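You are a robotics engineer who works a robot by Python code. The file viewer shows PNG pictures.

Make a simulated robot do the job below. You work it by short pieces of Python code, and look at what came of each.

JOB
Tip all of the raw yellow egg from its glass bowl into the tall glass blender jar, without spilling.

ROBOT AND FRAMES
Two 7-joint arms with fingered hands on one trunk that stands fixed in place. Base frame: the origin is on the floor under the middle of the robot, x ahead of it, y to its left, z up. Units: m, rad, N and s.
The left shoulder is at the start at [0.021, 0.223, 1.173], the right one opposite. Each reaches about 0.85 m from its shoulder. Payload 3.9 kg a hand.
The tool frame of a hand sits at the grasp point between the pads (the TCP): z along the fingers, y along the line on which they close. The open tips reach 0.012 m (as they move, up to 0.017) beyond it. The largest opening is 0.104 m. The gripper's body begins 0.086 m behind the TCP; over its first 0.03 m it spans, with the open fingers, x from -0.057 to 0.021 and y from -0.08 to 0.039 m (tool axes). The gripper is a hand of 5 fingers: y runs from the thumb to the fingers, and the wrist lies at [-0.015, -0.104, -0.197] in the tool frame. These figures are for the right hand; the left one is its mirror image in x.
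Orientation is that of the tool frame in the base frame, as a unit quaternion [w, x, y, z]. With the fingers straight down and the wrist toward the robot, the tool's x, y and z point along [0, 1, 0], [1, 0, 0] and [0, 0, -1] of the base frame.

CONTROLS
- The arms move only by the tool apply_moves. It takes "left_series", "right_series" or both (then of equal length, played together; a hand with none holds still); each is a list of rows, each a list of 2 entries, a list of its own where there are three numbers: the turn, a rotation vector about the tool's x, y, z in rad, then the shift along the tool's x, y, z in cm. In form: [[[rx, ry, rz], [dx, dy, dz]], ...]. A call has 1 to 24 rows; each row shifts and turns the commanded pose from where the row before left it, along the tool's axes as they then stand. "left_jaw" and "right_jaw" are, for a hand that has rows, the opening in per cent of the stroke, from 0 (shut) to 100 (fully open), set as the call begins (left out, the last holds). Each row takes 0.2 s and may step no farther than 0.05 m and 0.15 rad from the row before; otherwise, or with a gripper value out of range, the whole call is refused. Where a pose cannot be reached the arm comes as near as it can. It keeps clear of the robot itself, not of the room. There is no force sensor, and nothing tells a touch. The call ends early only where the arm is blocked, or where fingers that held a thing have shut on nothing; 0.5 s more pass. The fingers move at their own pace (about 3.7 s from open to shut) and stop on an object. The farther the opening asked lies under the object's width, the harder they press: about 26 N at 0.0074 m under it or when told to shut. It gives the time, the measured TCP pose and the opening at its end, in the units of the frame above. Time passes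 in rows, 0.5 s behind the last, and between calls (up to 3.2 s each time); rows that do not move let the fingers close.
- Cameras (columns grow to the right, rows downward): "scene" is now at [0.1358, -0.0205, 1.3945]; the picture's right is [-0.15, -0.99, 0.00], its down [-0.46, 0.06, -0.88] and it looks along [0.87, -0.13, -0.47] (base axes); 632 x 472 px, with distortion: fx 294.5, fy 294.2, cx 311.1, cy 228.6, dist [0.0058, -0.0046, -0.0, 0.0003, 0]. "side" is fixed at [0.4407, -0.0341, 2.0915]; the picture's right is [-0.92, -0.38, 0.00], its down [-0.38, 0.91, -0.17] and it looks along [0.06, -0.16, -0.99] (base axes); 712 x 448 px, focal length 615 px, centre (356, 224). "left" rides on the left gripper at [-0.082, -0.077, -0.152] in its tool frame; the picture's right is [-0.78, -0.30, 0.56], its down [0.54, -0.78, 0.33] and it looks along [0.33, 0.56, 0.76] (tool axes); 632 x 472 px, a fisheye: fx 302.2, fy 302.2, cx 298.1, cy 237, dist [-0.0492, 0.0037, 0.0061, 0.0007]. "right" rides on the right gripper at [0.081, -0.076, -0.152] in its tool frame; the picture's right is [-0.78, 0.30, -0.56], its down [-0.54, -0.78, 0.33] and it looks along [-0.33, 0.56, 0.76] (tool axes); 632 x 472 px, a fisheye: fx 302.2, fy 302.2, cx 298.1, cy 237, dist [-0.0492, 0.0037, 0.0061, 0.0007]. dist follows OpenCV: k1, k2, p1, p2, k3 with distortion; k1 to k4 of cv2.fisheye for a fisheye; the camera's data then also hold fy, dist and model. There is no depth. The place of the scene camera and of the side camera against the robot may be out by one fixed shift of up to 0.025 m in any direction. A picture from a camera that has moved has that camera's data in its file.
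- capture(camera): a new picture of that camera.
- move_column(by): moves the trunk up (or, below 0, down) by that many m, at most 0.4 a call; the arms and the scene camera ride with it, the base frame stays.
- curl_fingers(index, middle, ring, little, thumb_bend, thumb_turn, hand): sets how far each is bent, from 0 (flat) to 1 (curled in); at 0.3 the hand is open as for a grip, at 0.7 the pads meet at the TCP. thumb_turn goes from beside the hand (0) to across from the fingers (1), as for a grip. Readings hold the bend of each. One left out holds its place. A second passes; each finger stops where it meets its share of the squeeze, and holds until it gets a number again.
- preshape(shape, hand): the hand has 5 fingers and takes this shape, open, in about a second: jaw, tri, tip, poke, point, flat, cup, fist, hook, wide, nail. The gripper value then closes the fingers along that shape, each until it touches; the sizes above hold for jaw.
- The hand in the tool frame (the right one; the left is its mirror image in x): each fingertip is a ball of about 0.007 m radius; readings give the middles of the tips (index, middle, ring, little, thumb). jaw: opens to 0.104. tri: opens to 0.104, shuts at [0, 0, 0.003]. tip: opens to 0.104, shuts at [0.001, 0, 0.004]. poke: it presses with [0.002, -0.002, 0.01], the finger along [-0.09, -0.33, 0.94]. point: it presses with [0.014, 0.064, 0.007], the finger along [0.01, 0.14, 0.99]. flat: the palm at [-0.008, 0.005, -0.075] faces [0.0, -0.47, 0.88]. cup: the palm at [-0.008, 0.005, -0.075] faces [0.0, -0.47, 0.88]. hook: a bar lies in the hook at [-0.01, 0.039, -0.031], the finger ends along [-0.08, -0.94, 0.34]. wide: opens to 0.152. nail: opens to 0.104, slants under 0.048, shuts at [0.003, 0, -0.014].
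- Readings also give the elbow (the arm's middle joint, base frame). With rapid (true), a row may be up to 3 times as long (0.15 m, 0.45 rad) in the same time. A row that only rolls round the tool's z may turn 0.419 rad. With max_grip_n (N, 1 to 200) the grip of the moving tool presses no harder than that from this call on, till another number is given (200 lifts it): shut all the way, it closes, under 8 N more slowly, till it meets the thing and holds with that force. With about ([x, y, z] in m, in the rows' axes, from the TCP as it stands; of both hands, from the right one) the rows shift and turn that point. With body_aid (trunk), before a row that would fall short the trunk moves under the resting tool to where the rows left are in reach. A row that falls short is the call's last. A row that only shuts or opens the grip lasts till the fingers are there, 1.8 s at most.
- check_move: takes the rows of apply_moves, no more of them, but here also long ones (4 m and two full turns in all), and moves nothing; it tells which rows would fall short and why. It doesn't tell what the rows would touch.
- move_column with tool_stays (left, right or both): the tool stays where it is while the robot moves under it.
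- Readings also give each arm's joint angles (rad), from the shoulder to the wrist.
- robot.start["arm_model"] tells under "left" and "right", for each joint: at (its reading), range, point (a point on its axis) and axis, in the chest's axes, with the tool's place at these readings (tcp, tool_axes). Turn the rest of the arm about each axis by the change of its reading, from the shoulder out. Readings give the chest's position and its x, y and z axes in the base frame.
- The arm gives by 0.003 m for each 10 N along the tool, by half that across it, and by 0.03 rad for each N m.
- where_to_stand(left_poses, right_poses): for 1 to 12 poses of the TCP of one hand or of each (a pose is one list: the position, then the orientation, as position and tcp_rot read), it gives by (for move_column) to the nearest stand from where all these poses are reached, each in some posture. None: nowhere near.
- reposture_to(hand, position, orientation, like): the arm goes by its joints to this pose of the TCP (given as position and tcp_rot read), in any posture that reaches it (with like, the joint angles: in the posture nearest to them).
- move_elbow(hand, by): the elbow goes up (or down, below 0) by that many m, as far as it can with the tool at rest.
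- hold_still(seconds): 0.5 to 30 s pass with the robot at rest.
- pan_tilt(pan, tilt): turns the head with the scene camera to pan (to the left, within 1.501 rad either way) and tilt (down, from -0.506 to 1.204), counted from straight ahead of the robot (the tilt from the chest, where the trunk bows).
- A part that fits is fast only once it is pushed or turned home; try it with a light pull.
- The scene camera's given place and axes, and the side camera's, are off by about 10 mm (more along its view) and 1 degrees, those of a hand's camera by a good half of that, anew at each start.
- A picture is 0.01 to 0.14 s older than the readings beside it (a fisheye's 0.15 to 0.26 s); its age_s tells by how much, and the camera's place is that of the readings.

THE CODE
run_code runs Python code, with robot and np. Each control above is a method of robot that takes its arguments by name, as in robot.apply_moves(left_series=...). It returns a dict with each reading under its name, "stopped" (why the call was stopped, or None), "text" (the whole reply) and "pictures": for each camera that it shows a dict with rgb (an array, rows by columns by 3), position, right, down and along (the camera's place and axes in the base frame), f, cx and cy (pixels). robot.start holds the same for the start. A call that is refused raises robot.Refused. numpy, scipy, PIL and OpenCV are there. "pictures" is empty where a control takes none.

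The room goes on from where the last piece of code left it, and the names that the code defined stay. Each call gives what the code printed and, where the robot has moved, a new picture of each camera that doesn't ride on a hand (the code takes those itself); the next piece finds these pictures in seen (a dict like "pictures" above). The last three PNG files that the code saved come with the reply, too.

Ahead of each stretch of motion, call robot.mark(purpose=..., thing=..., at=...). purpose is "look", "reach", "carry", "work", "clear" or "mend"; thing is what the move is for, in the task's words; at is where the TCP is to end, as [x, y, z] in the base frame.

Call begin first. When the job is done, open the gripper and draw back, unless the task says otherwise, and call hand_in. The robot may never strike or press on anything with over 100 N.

Request:
begin()

```text
The code runs in /workdir/runs/start0.
time_s: 0.0
left_position: [0.2983, 0.0274, 1.5336]
left_tcp_rot: [0.002, 0.707, 0.708, -0.001]
left_gripper_width: 0.1037
left_shape: jaw
left_bend: [0.3, 0.3, 0.3, 0.3, 0.3, 0.97]
left_fingertips: [[-0.0063, 0.0576, 0.0034], [0.0112, 0.0586, 0.0038], [0.0285, 0.0597, 0.0003], [0.0434, 0.0568, -0.0198], [-0.0002, -0.0591, 0.001]]
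left_joint angles: [2.932, 0.005, -1.742, 0.635, -1.016, 2.009, -2.442]
left_elbow: [0.1082, 0.2069, 1.4891]
right_position: [0.3164, -0.2989, 1.4859]
right_tcp_rot: [0.0, 0.708, 0.707, 0.001]
right_gripper_width: 0.1039
right_shape: jaw
right_bend: [0.3, 0.3, 0.3, 0.3, 0.3, 0.97]
right_fingertips: [[0.0059, 0.058, 0.0026], [-0.0106, 0.0593, 0.0037], [-0.0286, 0.0588, -0.0003], [-0.0433, 0.0578, -0.0185], [0.0006, -0.0589, 0.0015]]
right_joint angles: [0.031, 2.541, 0.853, 1.14, 2.26, -1.789, 0.342]
right_elbow: [0.04, -0.3966, 1.4525]
trunk travel left (down, up): [-0.289, 0.103]
chest position: [-0.0195, -0.0016, 1.1751]
chest axes: [[0.9992, 0.0001, -0.0388], [0.0, 1.0, 0.0013], [0.0388, -0.0013, 0.9992]]
head pan, tilt: [-0.147, 0.449]
at 0 s; pictures: scene, side
```

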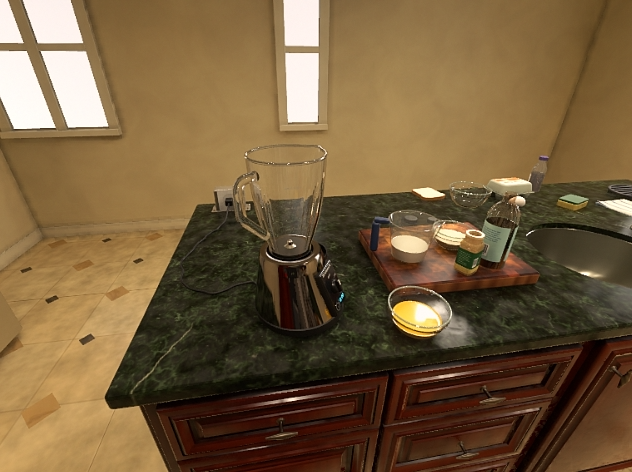

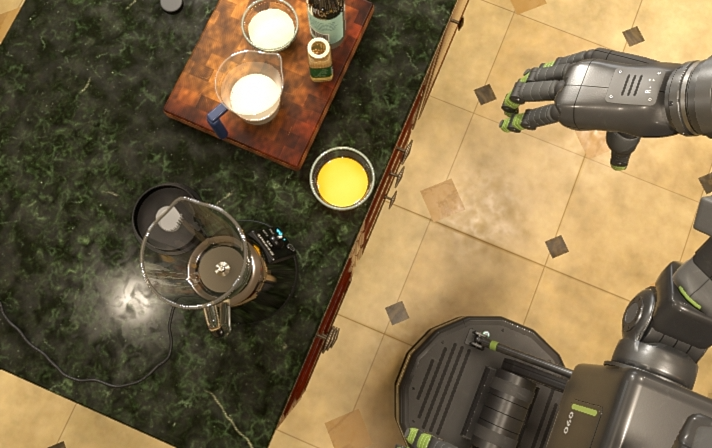

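```python
import numpy as np, cv2, json
from PIL import Image
S=robot.start
print(S.keys())
for k,v in S.items():
    if k not in('pictures','text'): print(k,v)
for c,p in S['pictures'].items():
    print(c,{k:v for k,v in p.items() if k!='rgb'})
def crop(p,box,s,name):
    im=Image.fromarray(np.asarray(p['rgb']).astype(np.uint8)).crop(box)
    im=im.resize((im.width*s,im.height*s),Image.BICUBIC); im.save(name)
crop(S['pictures']['scene'],(210,120,550,360),4,'a.png')
crop(S['pictures']['side'],(110,0,450,350),3,'b.png')
```

```text
dict_keys(['stopped', 'text', 'time_s', 'left_position', 'left_tcp_rot', 'left_gripper_width', 'left_shape', 'left_bend', 'left_fingertips', 'left_joint angles', 'left_elbow', 'right_position', 'right_tcp_rot', 'right_gripper_width', 'right_shape', 'right_bend', 'right_fingertips', 'right_joint angles', 'right_elbow', 'trunk travel left (down, up)', 'chest position', 'chest axes', 'head pan, tilt', 'pictures', 'arm_model'])
stopped None
time_s 0.0
left_position [0.2983, 0.0274, 1.5336]
left_tcp_rot [0.002, 0.707, 0.708, -0.001]
left_gripper_width 0.1037
left_shape jaw
left_bend [0.3, 0.3, 0.3, 0.3, 0.3, 0.97]
left_fingertips [[-0.0063, 0.0576, 0.0034], [0.0112, 0.0586, 0.0038], [0.0285, 0.0597, 0.0003], [0.0434, 0.0568, -0.0198], [-0.0002, -0.0591, 0.001]]
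left_joint angles [2.932, 0.005, -1.742, 0.635, -1.016, 2.009, -2.442]
left_elbow [0.1082, 0.2069, 1.4891]
right_position [0.3164, -0.2989, 1.4859]
right_tcp_rot [0.0, 0.708, 0.707, 0.001]
right_gripper_width 0.1039
right_shape jaw
right_bend [0.3, 0.3, 0.3, 0.3, 0.3, 0.97]
right_fingertips [[0.0059, 0.058, 0.0026], [-0.0106, 0.0593, 0.0037], [-0.0286, 0.0588, -0.0003], [-0.0433, 0.0578, -0.0185], [0.0006, -0.0589, 0.0015]]
right_joint angles [0.031, 2.541, 0.853, 1.14, 2.26, -1.789, 0.342]
right_elbow [0.04, -0.3966, 1.4525]
trunk travel left (down, up) [-0.289, 0.103]
chest position [-0.0195, -0.0016, 1.1751]
chest axes [[0.9992, 0.0001, -0.0388], [0.0, 1.0, 0.0013], [0.0388, -0.0013, 0.9992]]
head pan, tilt [-0.147, 0.449]
arm_model {'left': {'at': [2.93163, 0.00471, -1.74201, 0.63495, -1.01613, 2.00975, -2.44189], 'range': [[-1.15192, 2.96706], [-0.40143, 2.56563], [-2.56563, 2.56563], [0.03491, 2.51327], [-2.86234, 2.86234], [-2.00713, 2.00713], [-3.00197, 3.00197]], 'point': [[0.0408, 0.1551, 0.0004], [0.0408, 0.2246, 0.0003], [0.0614, 0.2252, 0.0964], [0.1127, 0.2069, 0.3201], [0.1384, 0.1667, 0.4066], [0.1935, 0.0476, 0.5649], [0.2283, 0.0474, 0.5223]], 'axis': [[-0.0001, -1.0, 0.0013], [-0.9779, 0.0003, 0.2092], [-0.2092, -0.006, -0.9779], [0.9634, 0.1701, -0.2071], [-0.2678, 0.5796, -0.7697], [0.4982, 0.7671, 0.4043], [-0.6327, 0.0028, 0.7744]], 'slides': [False, False, False, False, False, False, False], 'tcp': [0.3056, 0.0318, 0.372], 'tool_axes': [[-0.0008, 1.0, -0.0042], [0.9992, 0.0009, 0.0393], [0.0393, -0.0042, -0.9992]]}, 'right': {'at': [0.03211, 2.54033, 0.85277, 1.14005, 2.26003, -1.78966, 0.34261], 'range': [[-1.15192, 2.96706], [-0.40143, 2.56563], [-2.56563, 2.56563], [0.03491, 2.51327], [-2.86234, 2.86234], [-2.00713, 2.00713], [-3.00197, 3.00197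]], 'point': [[0.0408, -0.152, 0.0008], [0.0408, -0.2215, 0.0009], [0.0383, -0.277, 0.082], [0.0452, -0.394, 0.2801], [0.095, -0.3776, 0.3639], [0.2131, -0.31, 0.518], [0.2479, -0.31, 0.4754]], 'axis': [[-0.0001, -1.0, 0.0013], [-0.9995, 0.0, -0.0314], [-0.0259, -0.5646, 0.825], [-0.7644, 0.543, 0.3476], [0.5746, 0.3291, 0.7494], [0.2603, -0.9415, 0.2139], [0.6327, -0.001, -0.7744]], 'slides': [False, False, False, False, False, False, False], 'tcp': [0.3252, -0.2952, 0.325], 'tool_axes': [[-0.0002, 1.0, -0.0014], [0.9992, 0.0003, 0.0392], [0.0392, -0.0014, -0.9992]]}}
scene {'position': array([ 0.1358, -0.0205,  1.3945]), 'right': array([-0.1457, -0.9893,  0.0043]), 'down': array([-0.4629,  0.0643, -0.8841]), 'along': array([ 0.8744, -0.1308, -0.4673]), 'f': 294.5, 'cx': 311.1, 'cy': 228.6, 'fy': 294.2, 'dist': array([ 0.0058, -0.0046, -0.    ,  0.0003,  0.    ]), 'model': 'radial', 'age_s': 0.032}
right {'position': array([ 0.2411, -0.2182,  1.6364]), 'right': array([ 0.2946, -0.7776,  0.5554]), 'down': array([-0.7772, -0.5332, -0.3343]), 'along': array([ 0.5561, -0.3331, -0.7615]), 'f': 302.2, 'cx': 298.1, 'cy': 237.0, 'fy': 302.2, 'dist': array([-0.0492,  0.0037,  0.0061,  0.0007]), 'model': 'fisheye', 'age_s': 0.208}
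left {'position': array([ 0.2219, -0.0534,  1.6854]), 'right': array([-0.2928, -0.7777, -0.5562]), 'down': array([-0.7776,  0.5322, -0.3347]), 'along': array([ 0.5564,  0.3345, -0.7606]), 'f': 302.2, 'cx': 298.1, 'cy': 237.0, 'fy': 302.2, 'dist': array([-0.0492,  0.0037,  0.0061,  0.0007]), 'model': 'fisheye', 'age_s': 0.168}
side {'position': array([ 0.4407, -0.0341,  2.0915]), 'right': array([-0.9238, -0.3828,  0.    ]), 'down': array([-0.3773,  0.9104, -0.1696]), 'along': array([ 0.0649, -0.1567, -0.9855]), 'f': 615.4, 'cx': 356.0, 'cy': 224.0, 'age_s': 0.103}
at 0 s; pictures: a.png, b.png
```

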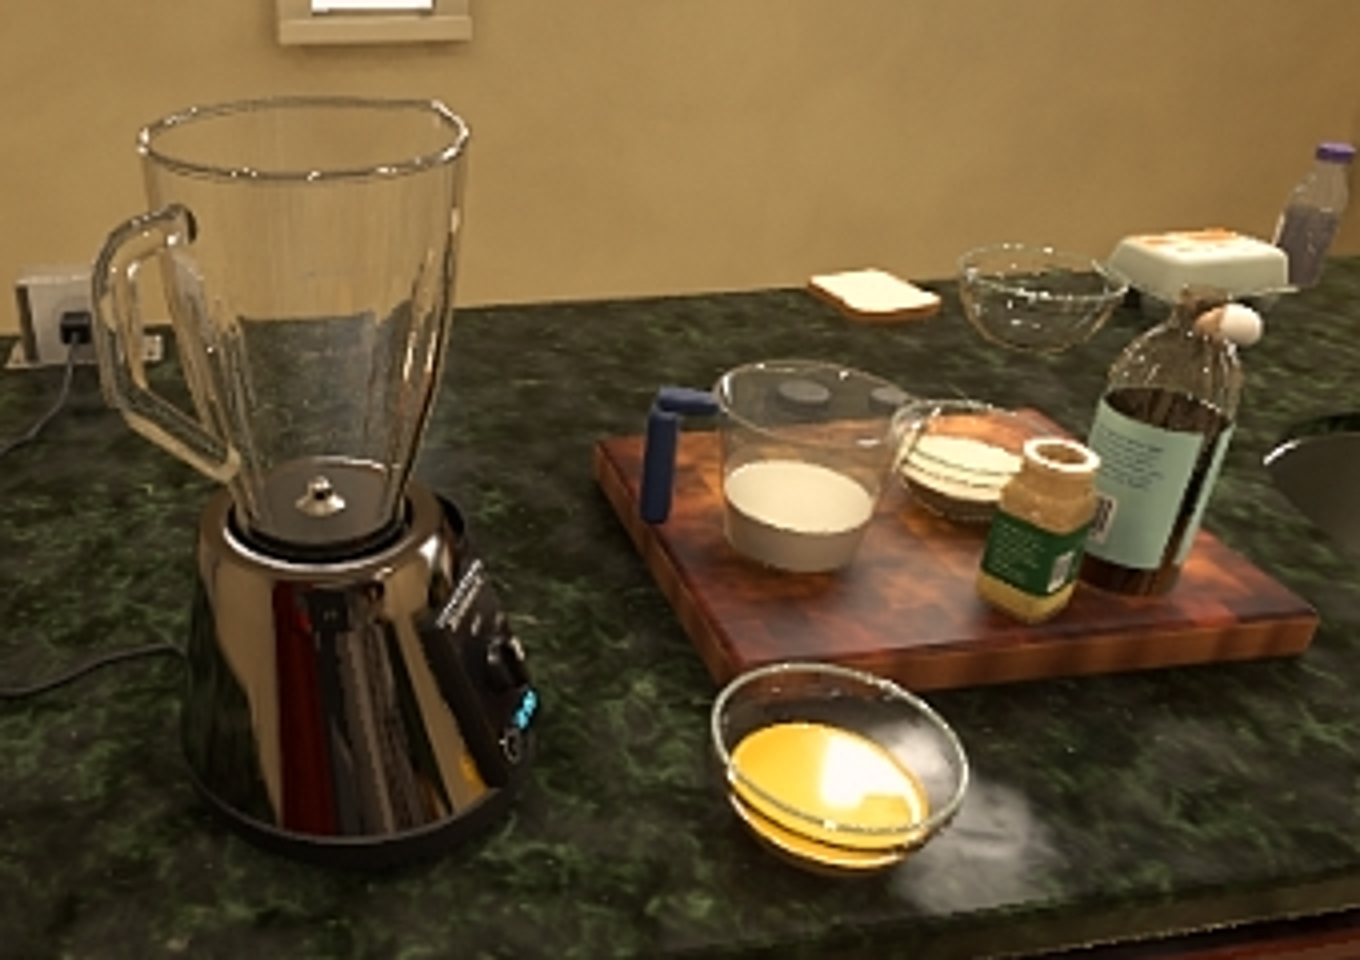

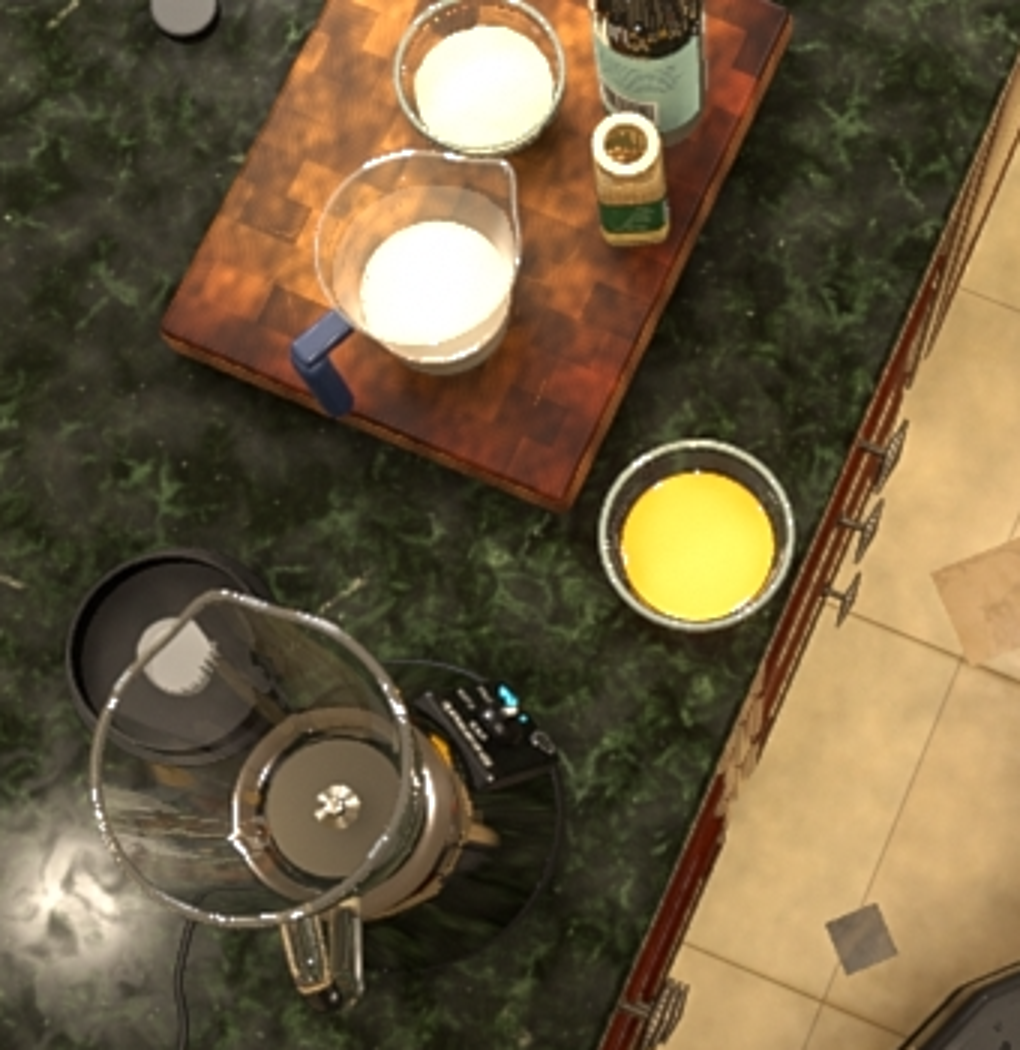

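```python
P=S['pictures']
crop(P['right'],(0,0,632,472),2,'a.png')
crop(P['left'],(0,0,632,472),2,'b.png')
```

```text
at 0 s; pictures: a.png, b.png
```

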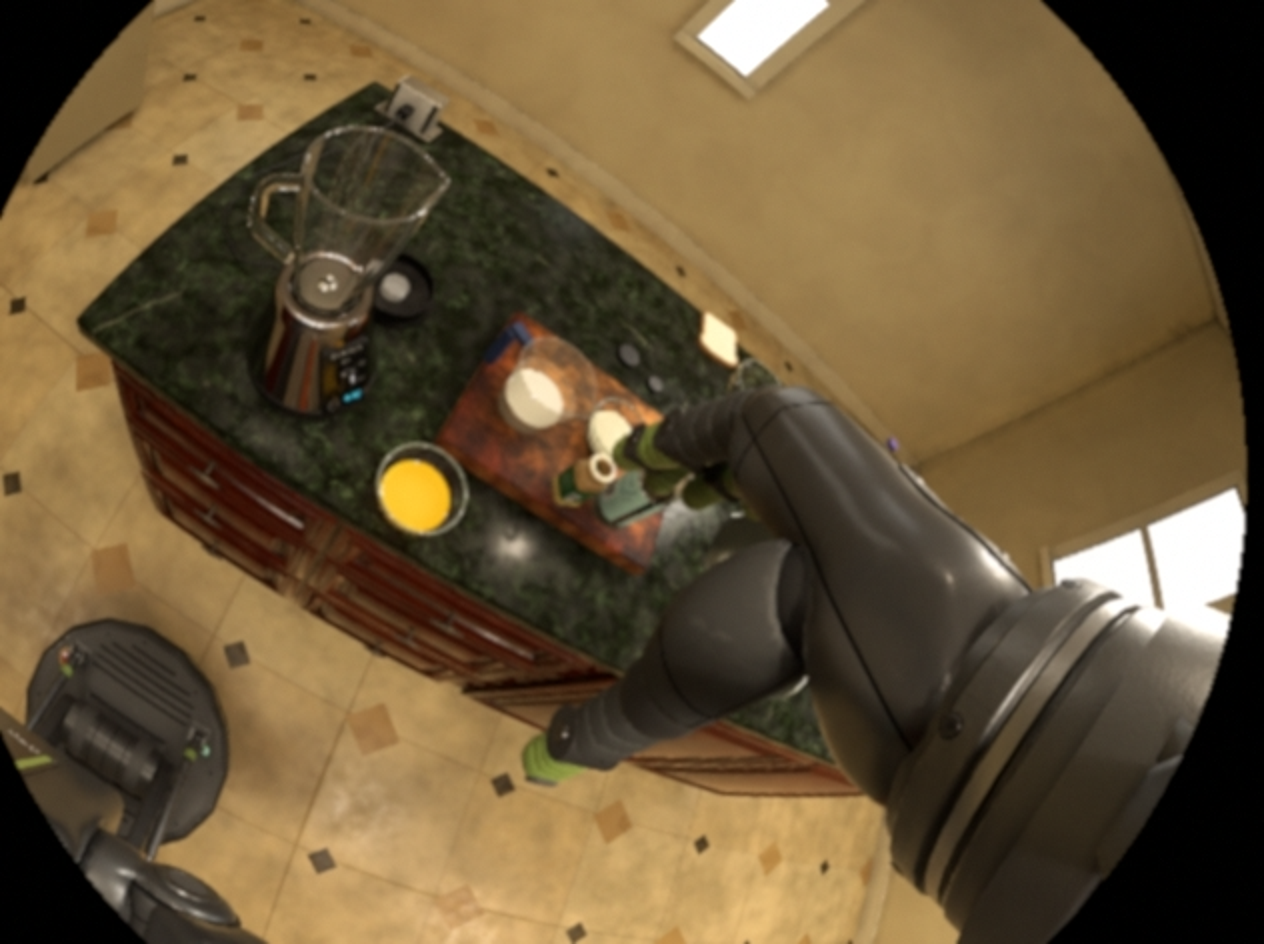

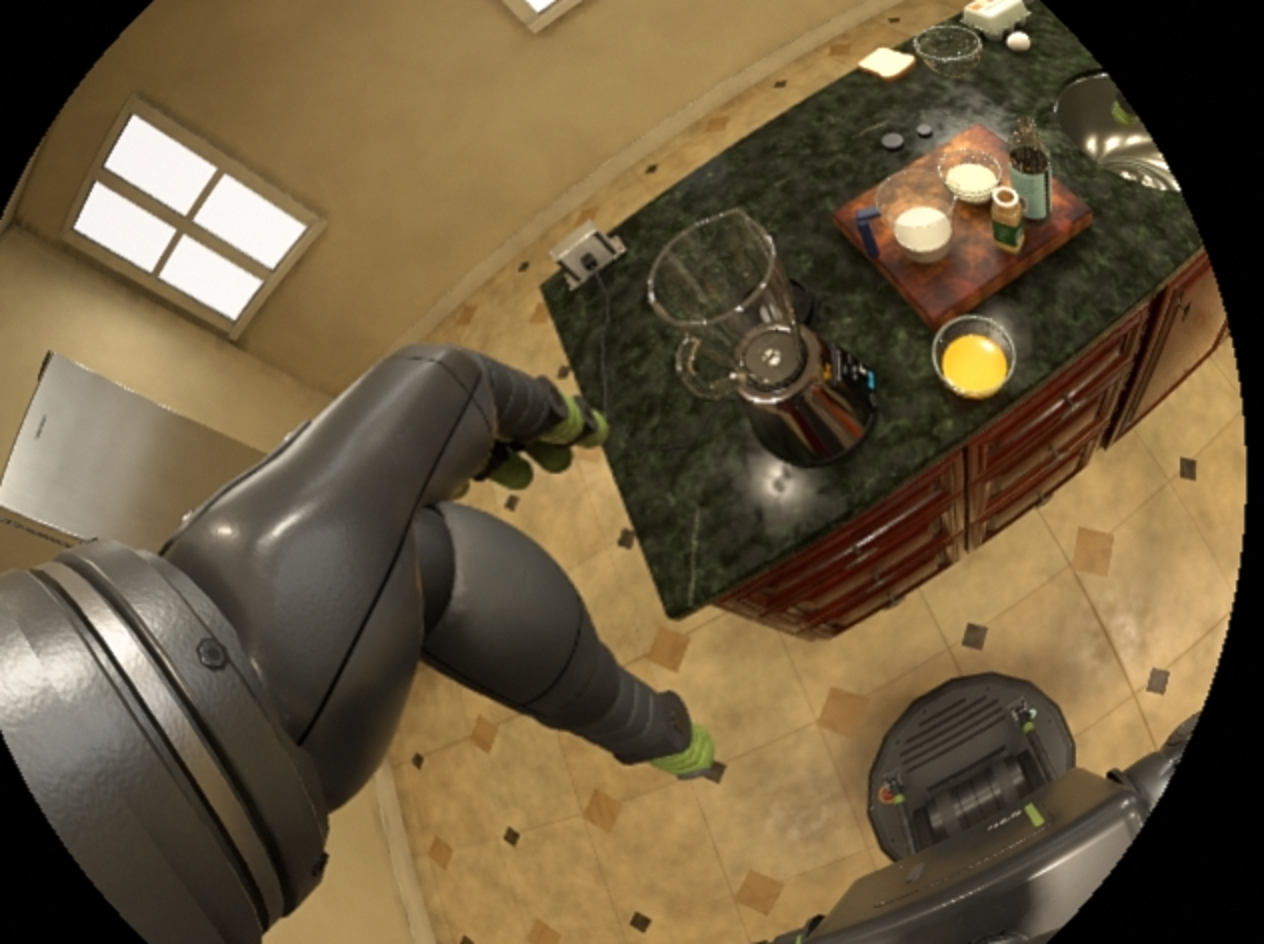

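```python
from scipy.spatial.transform import Rotation as Rot
from scipy.optimize import least_squares
from PIL import ImageDraw
def camR(p):
    M=np.array([p['right'],p['down'],p['along']]).T
    u,_,vt=np.linalg.svd(M); return u@vt
def proj(p,X):
    X=np.atleast_2d(X).astype(float)
    c=(X-p['position'])@camR(p)
    fx=p['f'];fy=p.get('fy',fx)
    m=p.get('model')
    if m=='fisheye':
        r=np.hypot(c[:,0],c[:,1]);th=np.arctan2(r,c[:,2]);k=p['dist']
        td=th*(1+k[0]*th**2+k[1]*th**4+k[2]*th**6+k[3]*th**8)
        x=c[:,0]/np.maximum(r,1e-9)*td;y=c[:,1]/np.maximum(r,1e-9)*td
    else:
        x=c[:,0]/c[:,2];y=c[:,1]/c[:,2]
        if m=='radial':
            k=p['dist'];r2=x*x+y*y;d=1+k[0]*r2+k[1]*r2**2+k[4]*r2**3
            x,y=x*d+2*k[2]*x*y+k[3]*(r2+2*x*x),y*d+k[2]*(r2+2*y*y)+2*k[3]*x*y
    return np.stack([fx*x+p['cx'],fy*y+p['cy']],1)
def ray(p,uv):
    fx=p['f'];fy=p.get('fy',fx)
    K=np.array([[fx,0,p['cx']],[0,fy,p['cy']],[0,0,1.]])
    pt=np.array(uv,float).reshape(1,1,2)
    m=p.get('model')
    if m=='fisheye': n=cv2.fisheye.undistortPoints(pt,K,np.array(p['dist'],float))[0,0]
    elif m=='radial': n=cv2.undistortPoints(pt,K,np.array(p['dist'],float))[0,0]
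    else: n=np.array([(uv[0]-p['cx'])/fx,(uv[1]-p['cy'])/fy])
    d=camR(p)@np.array([n[0],n[1],1.]);return d/np.linalg.norm(d)
def onz(p,uv,z):
    d=ray(p,uv);return p['position']+d*(z-p['position'][2])/d[2]
def tri(obs):
    A=np.zeros((3,3));b=np.zeros(3)
    for p,uv in obs:
        d=ray(p,uv);M=np.eye(3)-np.outer(d,d);A+=M;b+=M@p['position']
    X=np.linalg.solve(A,b)
    return X,[np.round(proj(p,X)[0]-uv,1) for p,uv in obs]
def gcrop(p,box,s,name,pts=None,grid=10):
    im=Image.fromarray(np.asarray(p['rgb']).astype(np.uint8)).crop(box)
    im=im.resize((im.width*s,im.height*s),Image.BICUBIC)
    d=ImageDraw.Draw(im)
    if grid:
        for x in range((box[0]//grid+1)*grid,box[2],grid):
            X=(x-box[0]+.5)*s; d.line([(X,0),(X,8)],fill=(0,255,255)); d.text((X-8,10),str(x),fill=(0,255,255))
        for y in range((box[1]//grid+1)*grid,box[3],grid):
            Y=(y-box[1]+.5)*s; d.line([(0,Y),(8,Y)],fill=(0,255,255)); d.text((10,Y-5),str(y),fill=(0,255,255))
    if pts is not None:
        cols=[(255,0,0),(0,255,255),(255,0,255),(0,255,0),(80,120,255),(255,255,255)]
        for i,Q in enumerate(pts):
            for u,v in proj(p,Q):
                X=(u-box[0]+.5)*s;Y=(v-box[1]+.5)*s
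                d.ellipse([X-1.5,Y-1.5,X+1.5,Y+1.5],fill=cols[i%6])
    im.save(name)
gcrop(P['right'],(100,40,340,300),5,'a.png',grid=20)
gcrop(P['left'],(300,50,560,250),5,'b.png',grid=20)
```

```text
at 0 s; pictures: a.png, b.png
```

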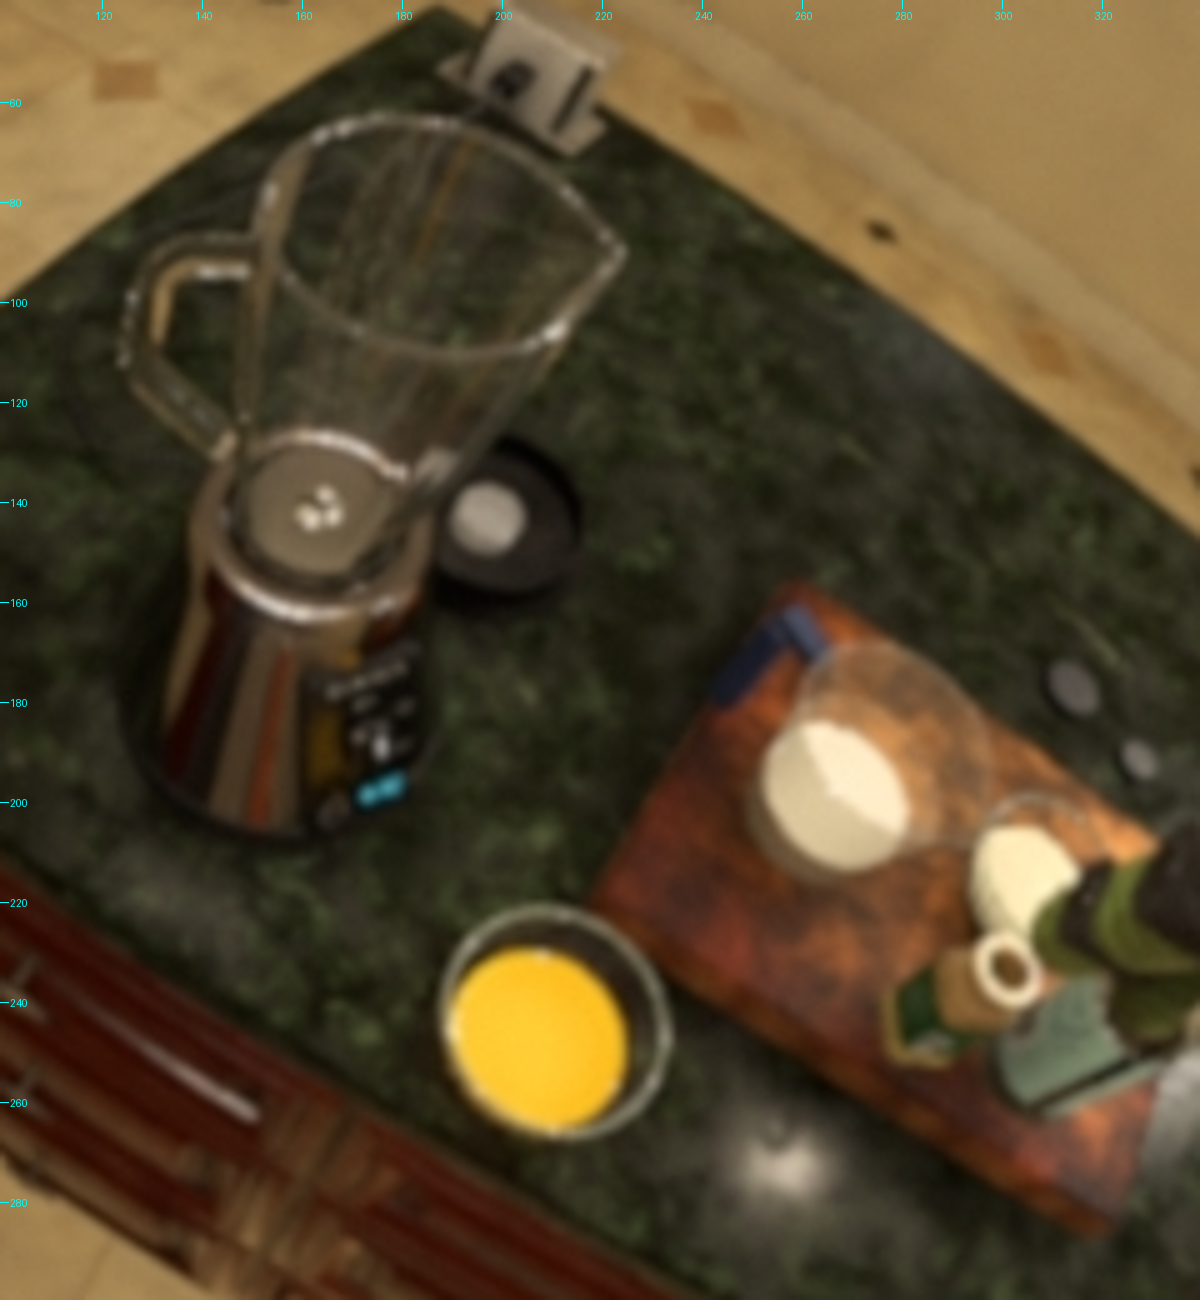

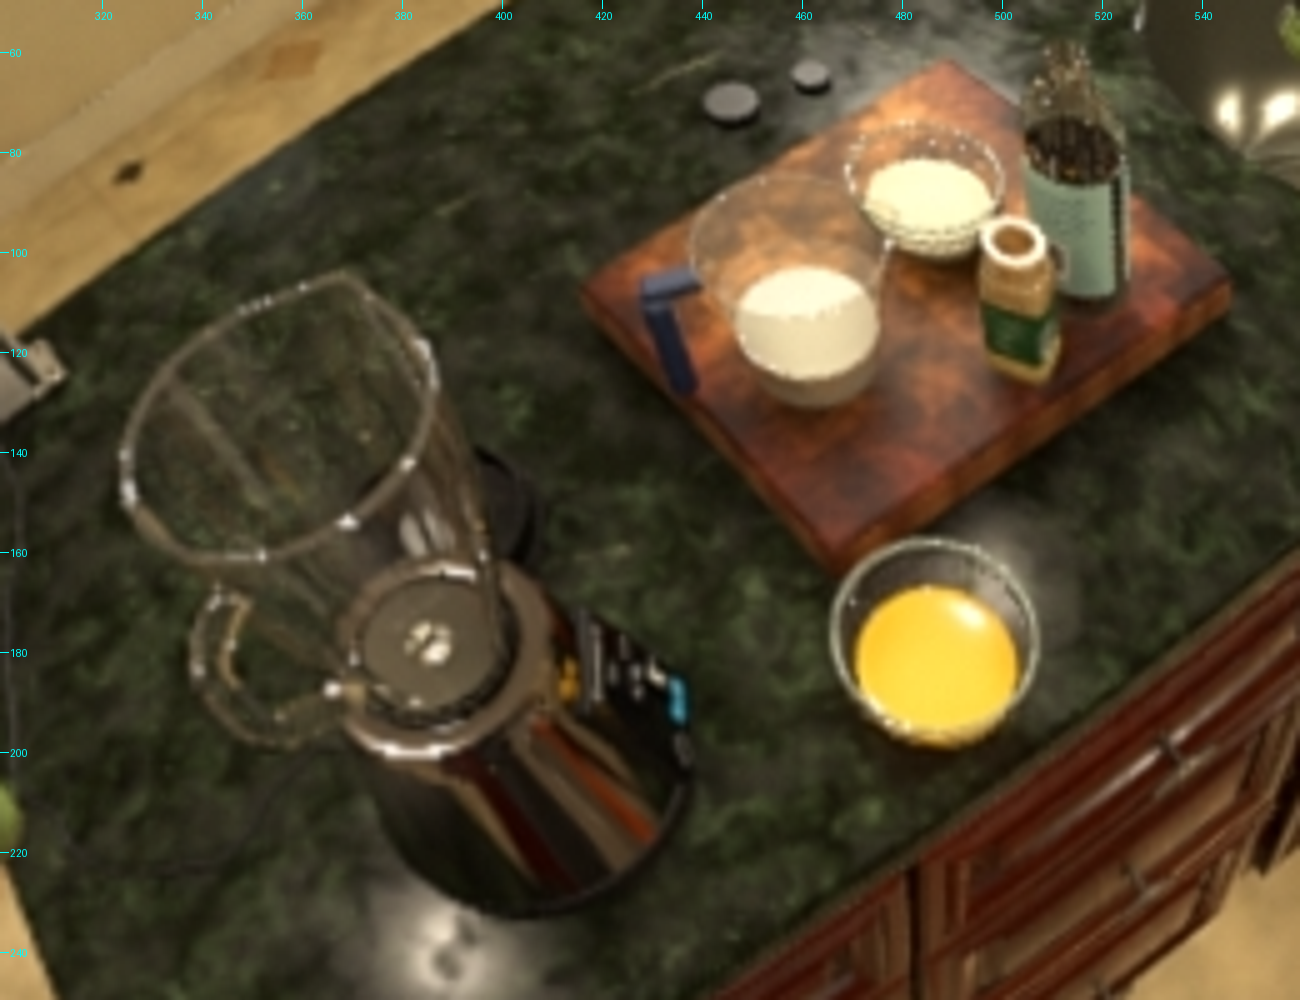

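```python
CB={'scene':(210,120,4),'side':(110,0,3),'right':(100,40,5),'left':(300,50,5)}
def cv(c,xy):
    a,b,s=CB[c];return np.array([a+xy[0]/s-.5,b+xy[1]/s-.5])
h=lambda x,y:np.array([x/2-.5,y/2-.5])
raw={'spice':dict(scene=(1061,456),side=(627,144),right=(1008,968),left=(1014,240)),
'spout':dict(scene=(437,103),side=(222,594),right=(623,252),left=(345,273)),
'blade':dict(scene=(320,497),side=(337,805),right=(320,510),left=(430,642)),
'bFL':dict(scene=(597,440),side=(163,330),right=(795,577),left=(580,288)),
'bNR':dict(scene=(1318,614),side=(793,12),left=(1232,277)),
'cap':dict(scene=(803,392),side=(184,8),right=(1073,688),left=(731,102)),
'cap2':dict(scene=(888,397),right=(1139,760),left=(811,75)),
'disp':dict(scene=(525,712),right=(381,791),left=(678,700)),
'milk':dict(scene=(798,497),side=(436,287),right=(835,795),left=(807,323)),
'lid':dict(side=(175,655),right=(488,518)),
'egg':dict(side=(698,546),right=(538,1040),left=(936,665))}
OBS={k:{c:cv(c,xy) for c,xy in v.items()} for k,v in raw.items()}
OBS['cNL']=dict(scene=np.array([106,397.]),right=h(79,321),left=h(670,613))
OBS['bread']=dict(scene=cv('scene',(874,288)),right=h(719,337),left=h(886,62))
for k,v in OBS.items():
    print(k,*tri([(P[c],uv) for c,uv in v.items()]))
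for c,l in dict(side=[(485,94),(556,246),(397,312),(633,37),(441,200)],right=[h(236,654),h(502,785),h(321,860),h(511,836),h(12,483),h(373,727),h(701,844),h(576,933)],left=[h(974,635),h(1157,681),h(1188,467),h(843,711),h(716,772),h(640,921),h(1093,550)]).items():
    for uv in l: print(c,uv,onz(P[c],uv,0).round(3))
```

```text
spice [ 0.68313513 -0.47880482  1.0587553 ] [array([-5.7,  1. ]), array([ 7.5, -2.7]), array([ 1.7, -0.6]), array([-1.3, -0.4])]
spout [ 0.723172   -0.12094746  1.25815342] [array([-1.1,  4.7]), array([ 8.3, -5.5]), array([ 1.3, -4.8]), array([-3. , -0.1])]
blade [ 0.68264341 -0.05482297  1.0588073 ] [array([-0.1,  3.9]), array([ 6.2, -5.2]), array([ 0.7, -4.4]), array([-2.8,  0.3])]
bFL [ 0.94250135 -0.29260465  0.94090282] [array([-1.4,  2.2]), array([ 6.3, -2.5]), array([ 2. , -2.1]), array([-2.2,  0.1])]
bNR [ 0.64253644 -0.64982484  0.95910234] [array([-6.4,  0.1]), array([ 6.9, -2.8]), array([-0.8, -1. ])]
cap [ 1.03300394 -0.50953688  0.92662663] [array([-2.2,  2. ]), array([ 6.9, -2.1]), array([ 2.1, -1.5]), array([-1.9, -0.2])]
cap2 [ 0.9718439  -0.56008565  0.95642797] [array([-0.2, -0.2]), array([ 0.6, -0. ]), array([0.1, 0.6])]
disp [ 0.62537465 -0.16097906  0.95539848] [array([0.1, 0. ]), array([ 0.5, -0.7]), array([0.3, 0.7])]
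milk [ 0.77646111 -0.37542477  0.98132581] [array([-3.5,  1.8]), array([ 6.7, -2.3]), array([ 2.1, -1.4]), array([-1.5, -0.5])]
lid [ 0.87702574 -0.09805865  0.87404707] [array([-0., -2.]), array([-1.2, -0.2])]
egg [ 0.57415216 -0.29929445  0.91494779] [array([ 2.8, -4.4]), array([-0.6, -0.7]), array([-2.1,  1.5])]
cNL [0.51543728 0.27920703 0.87487304] [array([10.2, -1.8]), array([-0.5, -2.7]), array([-1.4,  3.6])]
bread [ 1.18630057 -0.65686449  0.97093551] [array([-0.2, -0.4]), array([0.9, 0.2]), array([-0. ,  0.9])]
side (485, 94) [ 0.333 -0.979  0.   ]
side (556, 246) [-0.084 -0.558  0.   ]
side (397, 312) [ 0.336 -0.142  0.   ]
side (633, 37) [-0.088 -1.39   0.   ]
side (441, 200) [ 0.338 -0.558  0.   ]
right [117.5 326.5] [ 0.32  -0.167  0.   ]
right [250.5 392. ] [ 0.325 -1.     0.   ]
right [160.  429.5] [-0.093 -0.587  0.   ]
right [255.  417.5] [ 0.182 -1.085  0.   ]
right [  5.5 241. ] [0.313 0.662 0.   ]
right [186. 363.] [ 0.329 -0.583  0.   ]
right [350.  421.5] [ 0.335 -1.834  0.   ]
right [287.5 466. ] [-0.088 -1.426 -0.   ]
left [486.5 317. ] [ 0.327 -0.166  0.   ]
left [578. 340.] [-0.097 -0.582 -0.   ]
left [593.5 233. ] [ 0.323 -1.008  0.   ]
left [421. 355.] [0.327 0.25  0.   ]
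left [357.5 385.5] [0.32  0.667 0.   ]
left [319.5 460. ] [-0.088  1.094  0.   ]
left [546.  274.5] [ 0.324 -0.588  0.   ]
at 0 s; pictures: none, as the robot has not moved
```

```python
def darkc(p,uv,r=9):
    g=np.asarray(p['rgb']).astype(float).mean(2)
    u,v=uv
    for _ in range(3):
        ui,vi=int(round(u)),int(round(v))
        y0=max(vi-r,0);x0=max(ui-r,0)
        w=g[y0:vi+r+1,x0:ui+r+1]
        bg=np.median(np.r_[w[0],w[-1],w[:,0],w[:,-1]]);mn=w.min()
        m=np.clip((bg-w)/(bg-mn)-.35,0,.35)
        yy,xx=np.mgrid[:w.shape[0],:w.shape[1]]
        u=x0+(m*xx).sum()/m.sum();v=y0+(m*yy).sum()/m.sum()
    return np.array([u,v])
FL={'side':[((485,94),15),((556,246),15),((397,312),15),((633,37),14)],
'right':[(h(236,654),9),(h(502,785),8),(h(321,860),9),(h(701,844),7),(h(824,867),5),(h(180,160),6),(h(190,77),5),(h(310,77),5),(h(552,172),5),(h(681,271),5)],
'left':[(h(974,635),9),(h(1157,681),9),(h(1188,467),8),(h(640,921),8),(h(511,836),7),(h(417,760),6),(h(651,169),5),(h(780,84),5),(h(523,266),5)],
'scene':[((87,338),9),((51,299),7),((138,261),6),((26,269),6)]}
FO={}
for c,l in FL.items():
    for uv,r in l:
        q=darkc(P[c],uv,r);X=onz(P[c],q,0);ij=(int(round((X[0]-.325)/.417)),int(round((X[1]+.166)/.417)))
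        print(c,q.round(1),X.round(3),ij);FO.setdefault(ij,{})[c]=q
gcrop(P['side'],(480,40,712,200),5,'a.png')
gcrop(P['scene'],(375,275,465,350),12,'b.png')
gcrop(P['side'],(300,135,390,220),12,'c.png')
```

```text
side [484.7  94. ] [ 0.334 -0.979  0.   ] (0, -2)
side [556.4 246.3] [-0.086 -0.558  0.   ] (-1, -1)
side [396.6 312.7] [ 0.336 -0.139  0.   ] (0, 0)
side [632.9  35.9] [-0.087 -1.394  0.   ] (-1, -3)
right [117.6 327. ] [ 0.318 -0.169  0.   ] (0, 0)
right [251. 392.] [ 0.327 -1.003  0.   ] (0, -2)
right [160.4 430.1] [-0.096 -0.591  0.   ] (-1, -1)
right [350.4 421.7] [ 0.335 -1.838  0.   ] (0, -4)
right [411.8 433.1] [ 0.34  -2.677  0.   ] (0, -6)
right [89.6 79.6] [1.544 1.076 0.   ] (3, 3)
right [94.2 38.2] [1.949 1.489 0.   ] (4, 4)
right [154.5  38.1] [2.36  1.079 0.   ] (5, 3)
right [275.7  85.9] [ 2.778 -0.147  0.   ] (6, 0)
right [339.9 135.2] [ 2.79  -0.967  0.   ] (6, -2)
left [486.8 318. ] [ 0.321 -0.166 -0.   ] (0, 0)
left [578.6 340.2] [-0.1   -0.585  0.   ] (-1, -1)
left [593.5 234. ] [ 0.319 -1.004  0.   ] (0, -2)
left [319.6 460.6] [-0.093  1.095  0.   ] (-1, 3)
left [255.4 418. ] [0.328 1.511 0.   ] (0, 4)
left [208.5 379.9] [0.75  1.926 0.   ] (1, 5)
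left [325.3  84.1] [ 2.816 -0.172  0.   ] (6, 0)
left [389.7  41.7] [ 2.812 -1.002  0.   ] (6, -2)
left [261.5 132.9] [2.822 0.661 0.   ] (6, 2)
scene [ 86.3 338.9] [1.548 1.106 0.   ] (3, 3)
scene [ 51.2 299. ] [1.959 1.526 0.   ] (4, 4)
scene [137.7 260.4] [2.381 1.109 0.   ] (5, 3)
scene [ 25.7 269.5] [2.368 1.942 0.   ] (5, 5)
at 0 s; pictures: a.png, b.png, c.png
```

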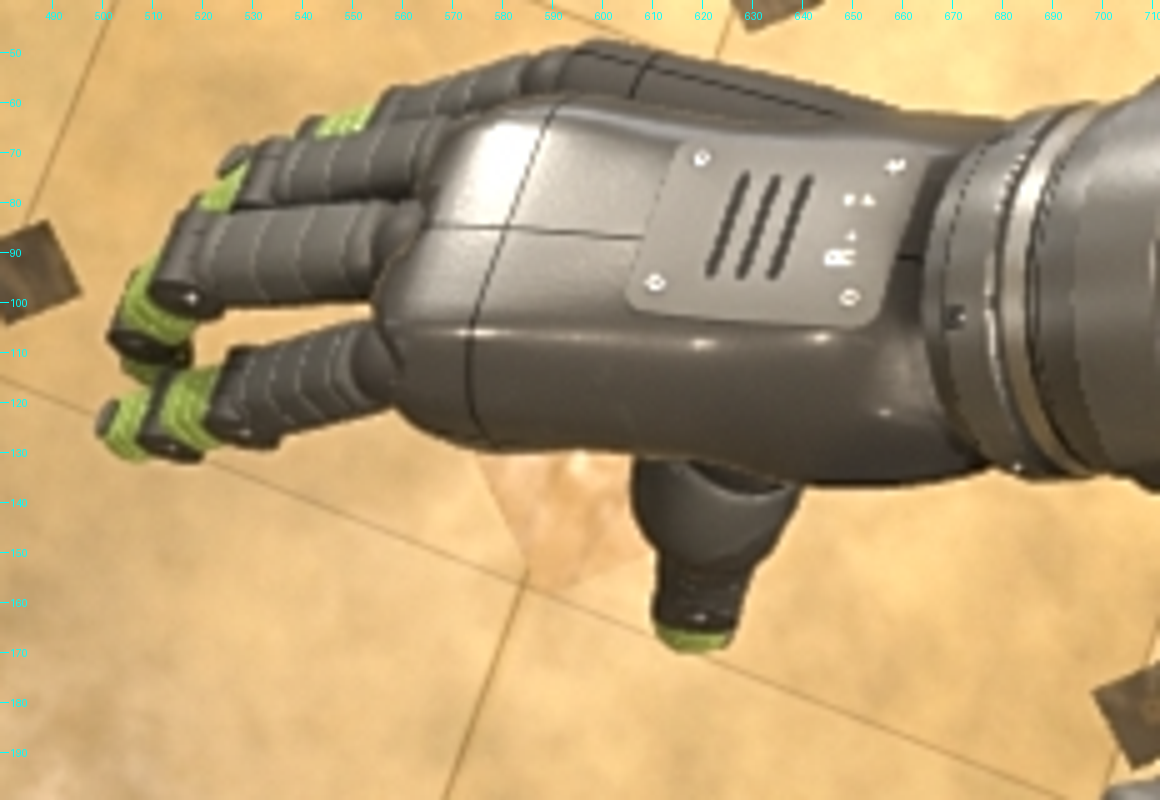

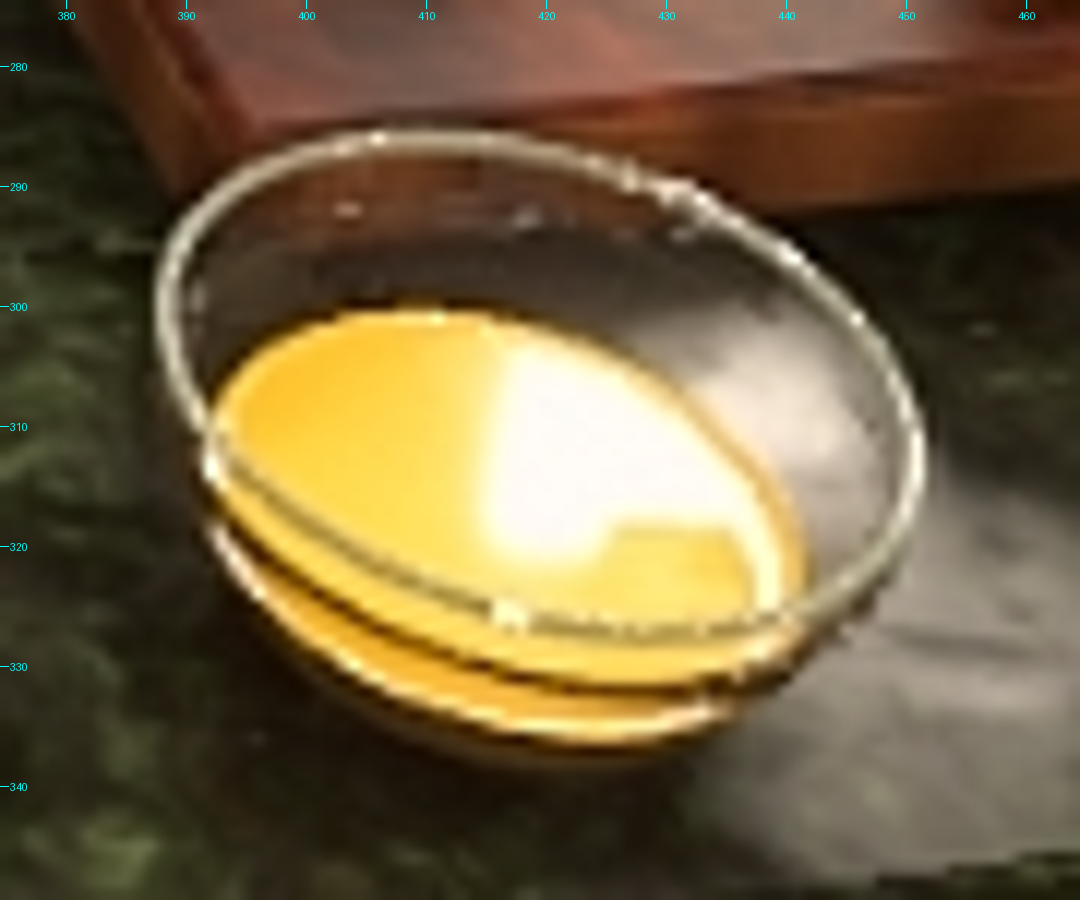

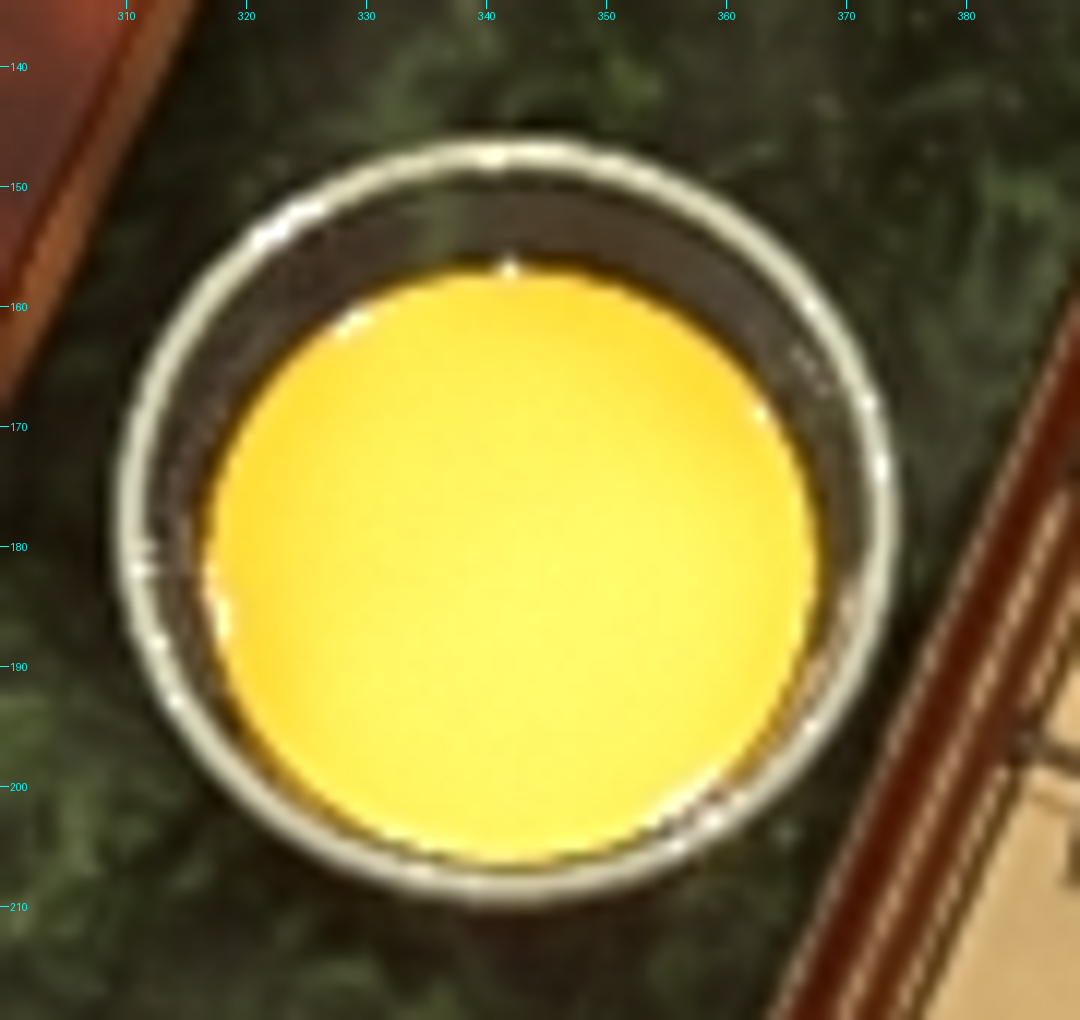

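```python
def q2R(q): return Rot.from_quat([q[1],q[2],q[3],q[0]]).as_matrix()
def R2q(R):
    x,y,z,w=Rot.from_matrix(R).as_quat();return [float(w),float(x),float(y),float(z)]
def cc(box,s,l): return [np.array([box[0]+x/s-.5,box[1]+y/s-.5]) for x,y in l]
CIRC={'rim':{'scene':cc((375,275),12,[(167,300),(195,215),(270,165),(380,139),(500,146),(630,178),(790,255),(880,350),(917,460),(880,555),(790,612),(650,637),(510,615),(380,570),(280,505),(195,410)]),
 'side':cc((300,135),12,[(510,153),(640,177),(810,305),(882,470),(872,620),(810,727),(678,845),(510,889),(340,852),(177,702),(130,520),(160,372),(285,222)]),
 'right':cc((100,40),5,[(545,910),(615,935),(655,985),(667,1040),(640,1105),(570,1133),(447,1005),(470,940)]),
 'left':cc((300,50),5,[(930,541),(1000,565),(1036,635),(1015,700),(900,730),(850,690),(835,630),(860,570)])},
'egg':{'scene':cc((375,275),12,[(225,390),(300,330),(420,307),(550,330),(680,400),(770,485),(806,570)]),
 'side':cc((300,135),12,[(510,266),(680,315),(775,415),(820,570),(770,730),(510,863),(300,780),(203,570),(260,395)]),
 'right':cc((100,40),5,[(530,948),(595,975),(627,1045),(605,1105),(465,980)]),
 'left':cc((300,50),5,[(935,585),(995,610),(1018,665),(856,665),(880,608)])},
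'jar':{'scene':cc((210,120),4,[(141,140),(165,163),(230,175),(313,176),(385,170),(445,152),(175,117),(250,103)]),
 'side':cc((110,0),3,[(97,790),(112,850),(165,903),(250,920),(330,898),(385,845),(411,765),(397,705),(350,645),(108,715)]),
 'right':cc((100,40),5,[(270,195),(325,133),(400,120),(480,133),(285,275),(360,333),(450,354),(520,348)]),
 'left':cc((300,50),5,[(125,460),(131,500),(190,553),(262,555),(347,521),(408,462),(432,385),(165,372)])}}
cams=['scene','side','right','left']
def adj(p,d):
    q=dict(p);R=camR(p)
    q['position']=p['position']+R@d[:3]
    R=R@Rot.from_rotvec(d[3:]).as_matrix()
    q['right'],q['down'],q['along']=R.T;return q
names=[k for k in OBS if k not in('egg',)]
Rr=q2R(S['right_tcp_rot']);tips=np.array(S['right_position'])+np.array(S['right_fingertips'])@Rr.T
Rl=q2R(S['left_tcp_rot']);tipsl=np.array(S['left_position'])+np.array(S['left_fingertips'])@Rl.T
print(proj(P['side'],tips),proj(P['right'],tips)*2,proj(P['left'],tipsl)*2)
def circ(c,n=72):
    t=np.linspace(0,2*np.pi,n,endpoint=False);return np.c_[c[0]+c[3]*np.cos(t),c[1]+c[3]*np.sin(t),np.full(n,c[2])]
def cres(p,c,l):
    Q=proj(p,circ(c,180));out=[]
    for uv in l:
        i=np.argmin(((Q-uv)**2).sum(1));t=Q[(i+1)%180]-Q[i-1];t/=np.linalg.norm(t);e=uv-Q[i];out.append(e[0]*t[1]-e[1]*t[0])
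    return np.array(out)
def unpack(x):
    C={c:adj(P[c],x[6*i:6*i+6]) for i,c in enumerate(cams)}
    g=x[24:28];ci=dict(zip(CIRC,x[28:40].reshape(3,4)));pts=dict(zip(names,x[40:].reshape(-1,3)))
    return C,g,ci,pts
def res(x):
    C,g,ci,pts=unpack(x);r=[]
    for i,c in enumerate(cams):
        sp,sr=(.016,.012) if i<2 else (.004,.007)
        r+=list(x[6*i:6*i+3]/sp)+list(x[6*i+3:6*i+6]/sr)
    for (i,j),o in FO.items():
        X=np.array([g[0]+g[2]*(i*np.cos(g[3])-j*np.sin(g[3])),g[1]+g[2]*(i*np.sin(g[3])+j*np.cos(g[3])),0])
        for c,uv in o.items(): r+=list((proj(C[c],X)[0]-uv)/.4)
    for k in names:
        for c,uv in OBS[k].items(): r+=list((proj(C[c],pts[k])[0]-uv)/.7)
    for k in CIRC:
        for c,l in CIRC[k].items(): r+=list(cres(C[c],ci[k],l)/(.6 if k!='jar' else 1.))
    r+=list((proj(C['side'],tips[0])[0]-[505.5,124])/2.5)+list((proj(C['side'],tips[4])[0]-[618,163])/2.5)
    return np.array(r)
x0=np.r_[np.zeros(24),[.325,-.166,.417,0],[.575,-.3,.96,.06],[.575,-.3,.93,.05],[.68,-.05,1.26,.07],np.concatenate([tri([(P[c],uv) for c,uv in OBS[k].items()])[0] for k in names])]
sol=least_squares(res,x0,loss='soft_l1',x_scale=.01)
C,g,ci,pts=unpack(sol.x)
np.set_printoptions(precision=4,suppress=True,linewidth=150)
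print(sol.cost,len(sol.fun),np.abs(sol.fun).max());print(sol.x[:24].reshape(4,6));print(g,ci,pts)
cov=np.linalg.inv(sol.jac.T@sol.jac);print(np.sqrt(np.diag(cov))[28:40])
print(proj(C['side'],tips),proj(C['right'],tips)*2,proj(C['left'],tipsl)*2)
```

```text
[[511.28051665 119.78390275]
 [515.30750905 105.65828908]
 [522.70895875  89.18605056]
 [533.43476294  69.88258455]
 [620.96765792 157.00036598]] [[631.23167167 438.96053627]
 [664.03326809 462.2464031 ]
 [705.22536973 485.47565479]
 [765.60881939 492.7871117 ]
 [533.40501212 765.30101176]] [[565.78680009 439.03609627]
 [530.20113236 463.54752381]
 [490.66422172 482.74853458]
 [427.51070338 492.7088532 ]
 [658.4072842  762.77906282]]
28.31948811927398 269 2.89198346071465
[[-0.0036  0.0096  0.0307  0.0062  0.0038  0.008 ]
 [ 0.0062 -0.0041  0.0154  0.0048  0.0047 -0.0064]
 [-0.0025  0.0014 -0.0116  0.0042  0.006   0.0101]
 [-0.0008  0.0041  0.0011  0.0006 -0.004  -0.0056]]
[ 0.3273 -0.1615  0.4185  0.0017] {'rim': array([ 0.5657, -0.296 ,  0.9712,  0.0584]), 'egg': array([ 0.5658, -0.2962,  0.9399,  0.0486]), 'jar': array([ 0.6754, -0.0553,  1.2517,  0.0701])} {'spice': array([ 0.6887, -0.4812,  1.0496]), 'spout': array([ 0.7213, -0.1212,  1.2544]), 'blade': array([ 0.6758, -0.0561,  1.0659]), 'bFL': array([ 0.9371, -0.2913,  0.9457]), 'bNR': array([ 0.6501, -0.6539,  0.9466]), 'cap': array([ 1.0327, -0.5081,  0.9263]), 'cap2': array([ 1.0144, -0.579 ,  0.9249]), 'disp': array([ 0.6296, -0.1563,  0.9537]), 'milk': array([ 0.777 , -0.3747,  0.9799]), 'lid': array([ 0.8434, -0.1051,  0.9289]), 'cNL': array([0.508 , 0.2662, 0.903 ]), 'bread': array([ 1.2501, -0.6879,  0.9347])}
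[0.0026 0.0028 0.0053 0.0005 0.0026 0.0028 0.0055 0.0005 0.0034 0.0034 0.0039 0.0007]
[[506.4193 125.4054]
 [510.6215 110.9941]
 [518.2626  94.226 ]
 [529.268   74.6032]
 [618.2214 164.2544]] [[632.183  439.1264]
 [663.4044 460.998 ]
 [702.7532 482.7287]
 [760.2448 488.9513]
 [544.9516 747.1321]] [[570.6166 427.7444]
 [534.6366 452.5079]
 [494.7008 471.8275]
 [431.1293 481.1002]
 [662.8923 752.7006]]
at 0 s; pictures: none, as the robot has not moved
```

```python
def ball(c,r=.007):
    t=np.linspace(0,2*np.pi,16,endpoint=False)
    return t,c,r
def ballpts(p,cs,r=.007):
    out=[]
    for c in cs:
        d=c-p['position'];d/=np.linalg.norm(d);a=np.cross(d,[0,0,1.]);a/=np.linalg.norm(a);b=np.cross(d,a)
        t=np.linspace(0,2*np.pi,16,endpoint=False)
        out+=list(c+r*(np.outer(np.cos(t),a)+np.outer(np.sin(t),b)))+[c]
    return np.array(out)
gcrop(P['right'],(240,180,420,410),5,'a.png',[ballpts(P['right'],tips)],grid=20)
gcrop(P['left'],(200,170,380,400),5,'b.png',[ballpts(P['left'],tipsl)],grid=20)
gcrop(C['side'],(380,40,660,448),3,'c.png',[ballpts(C['side'],tips),ballpts(C['side'],tipsl)],grid=20)
```

```text
at 0 s; pictures: a.png, b.png, c.png
```

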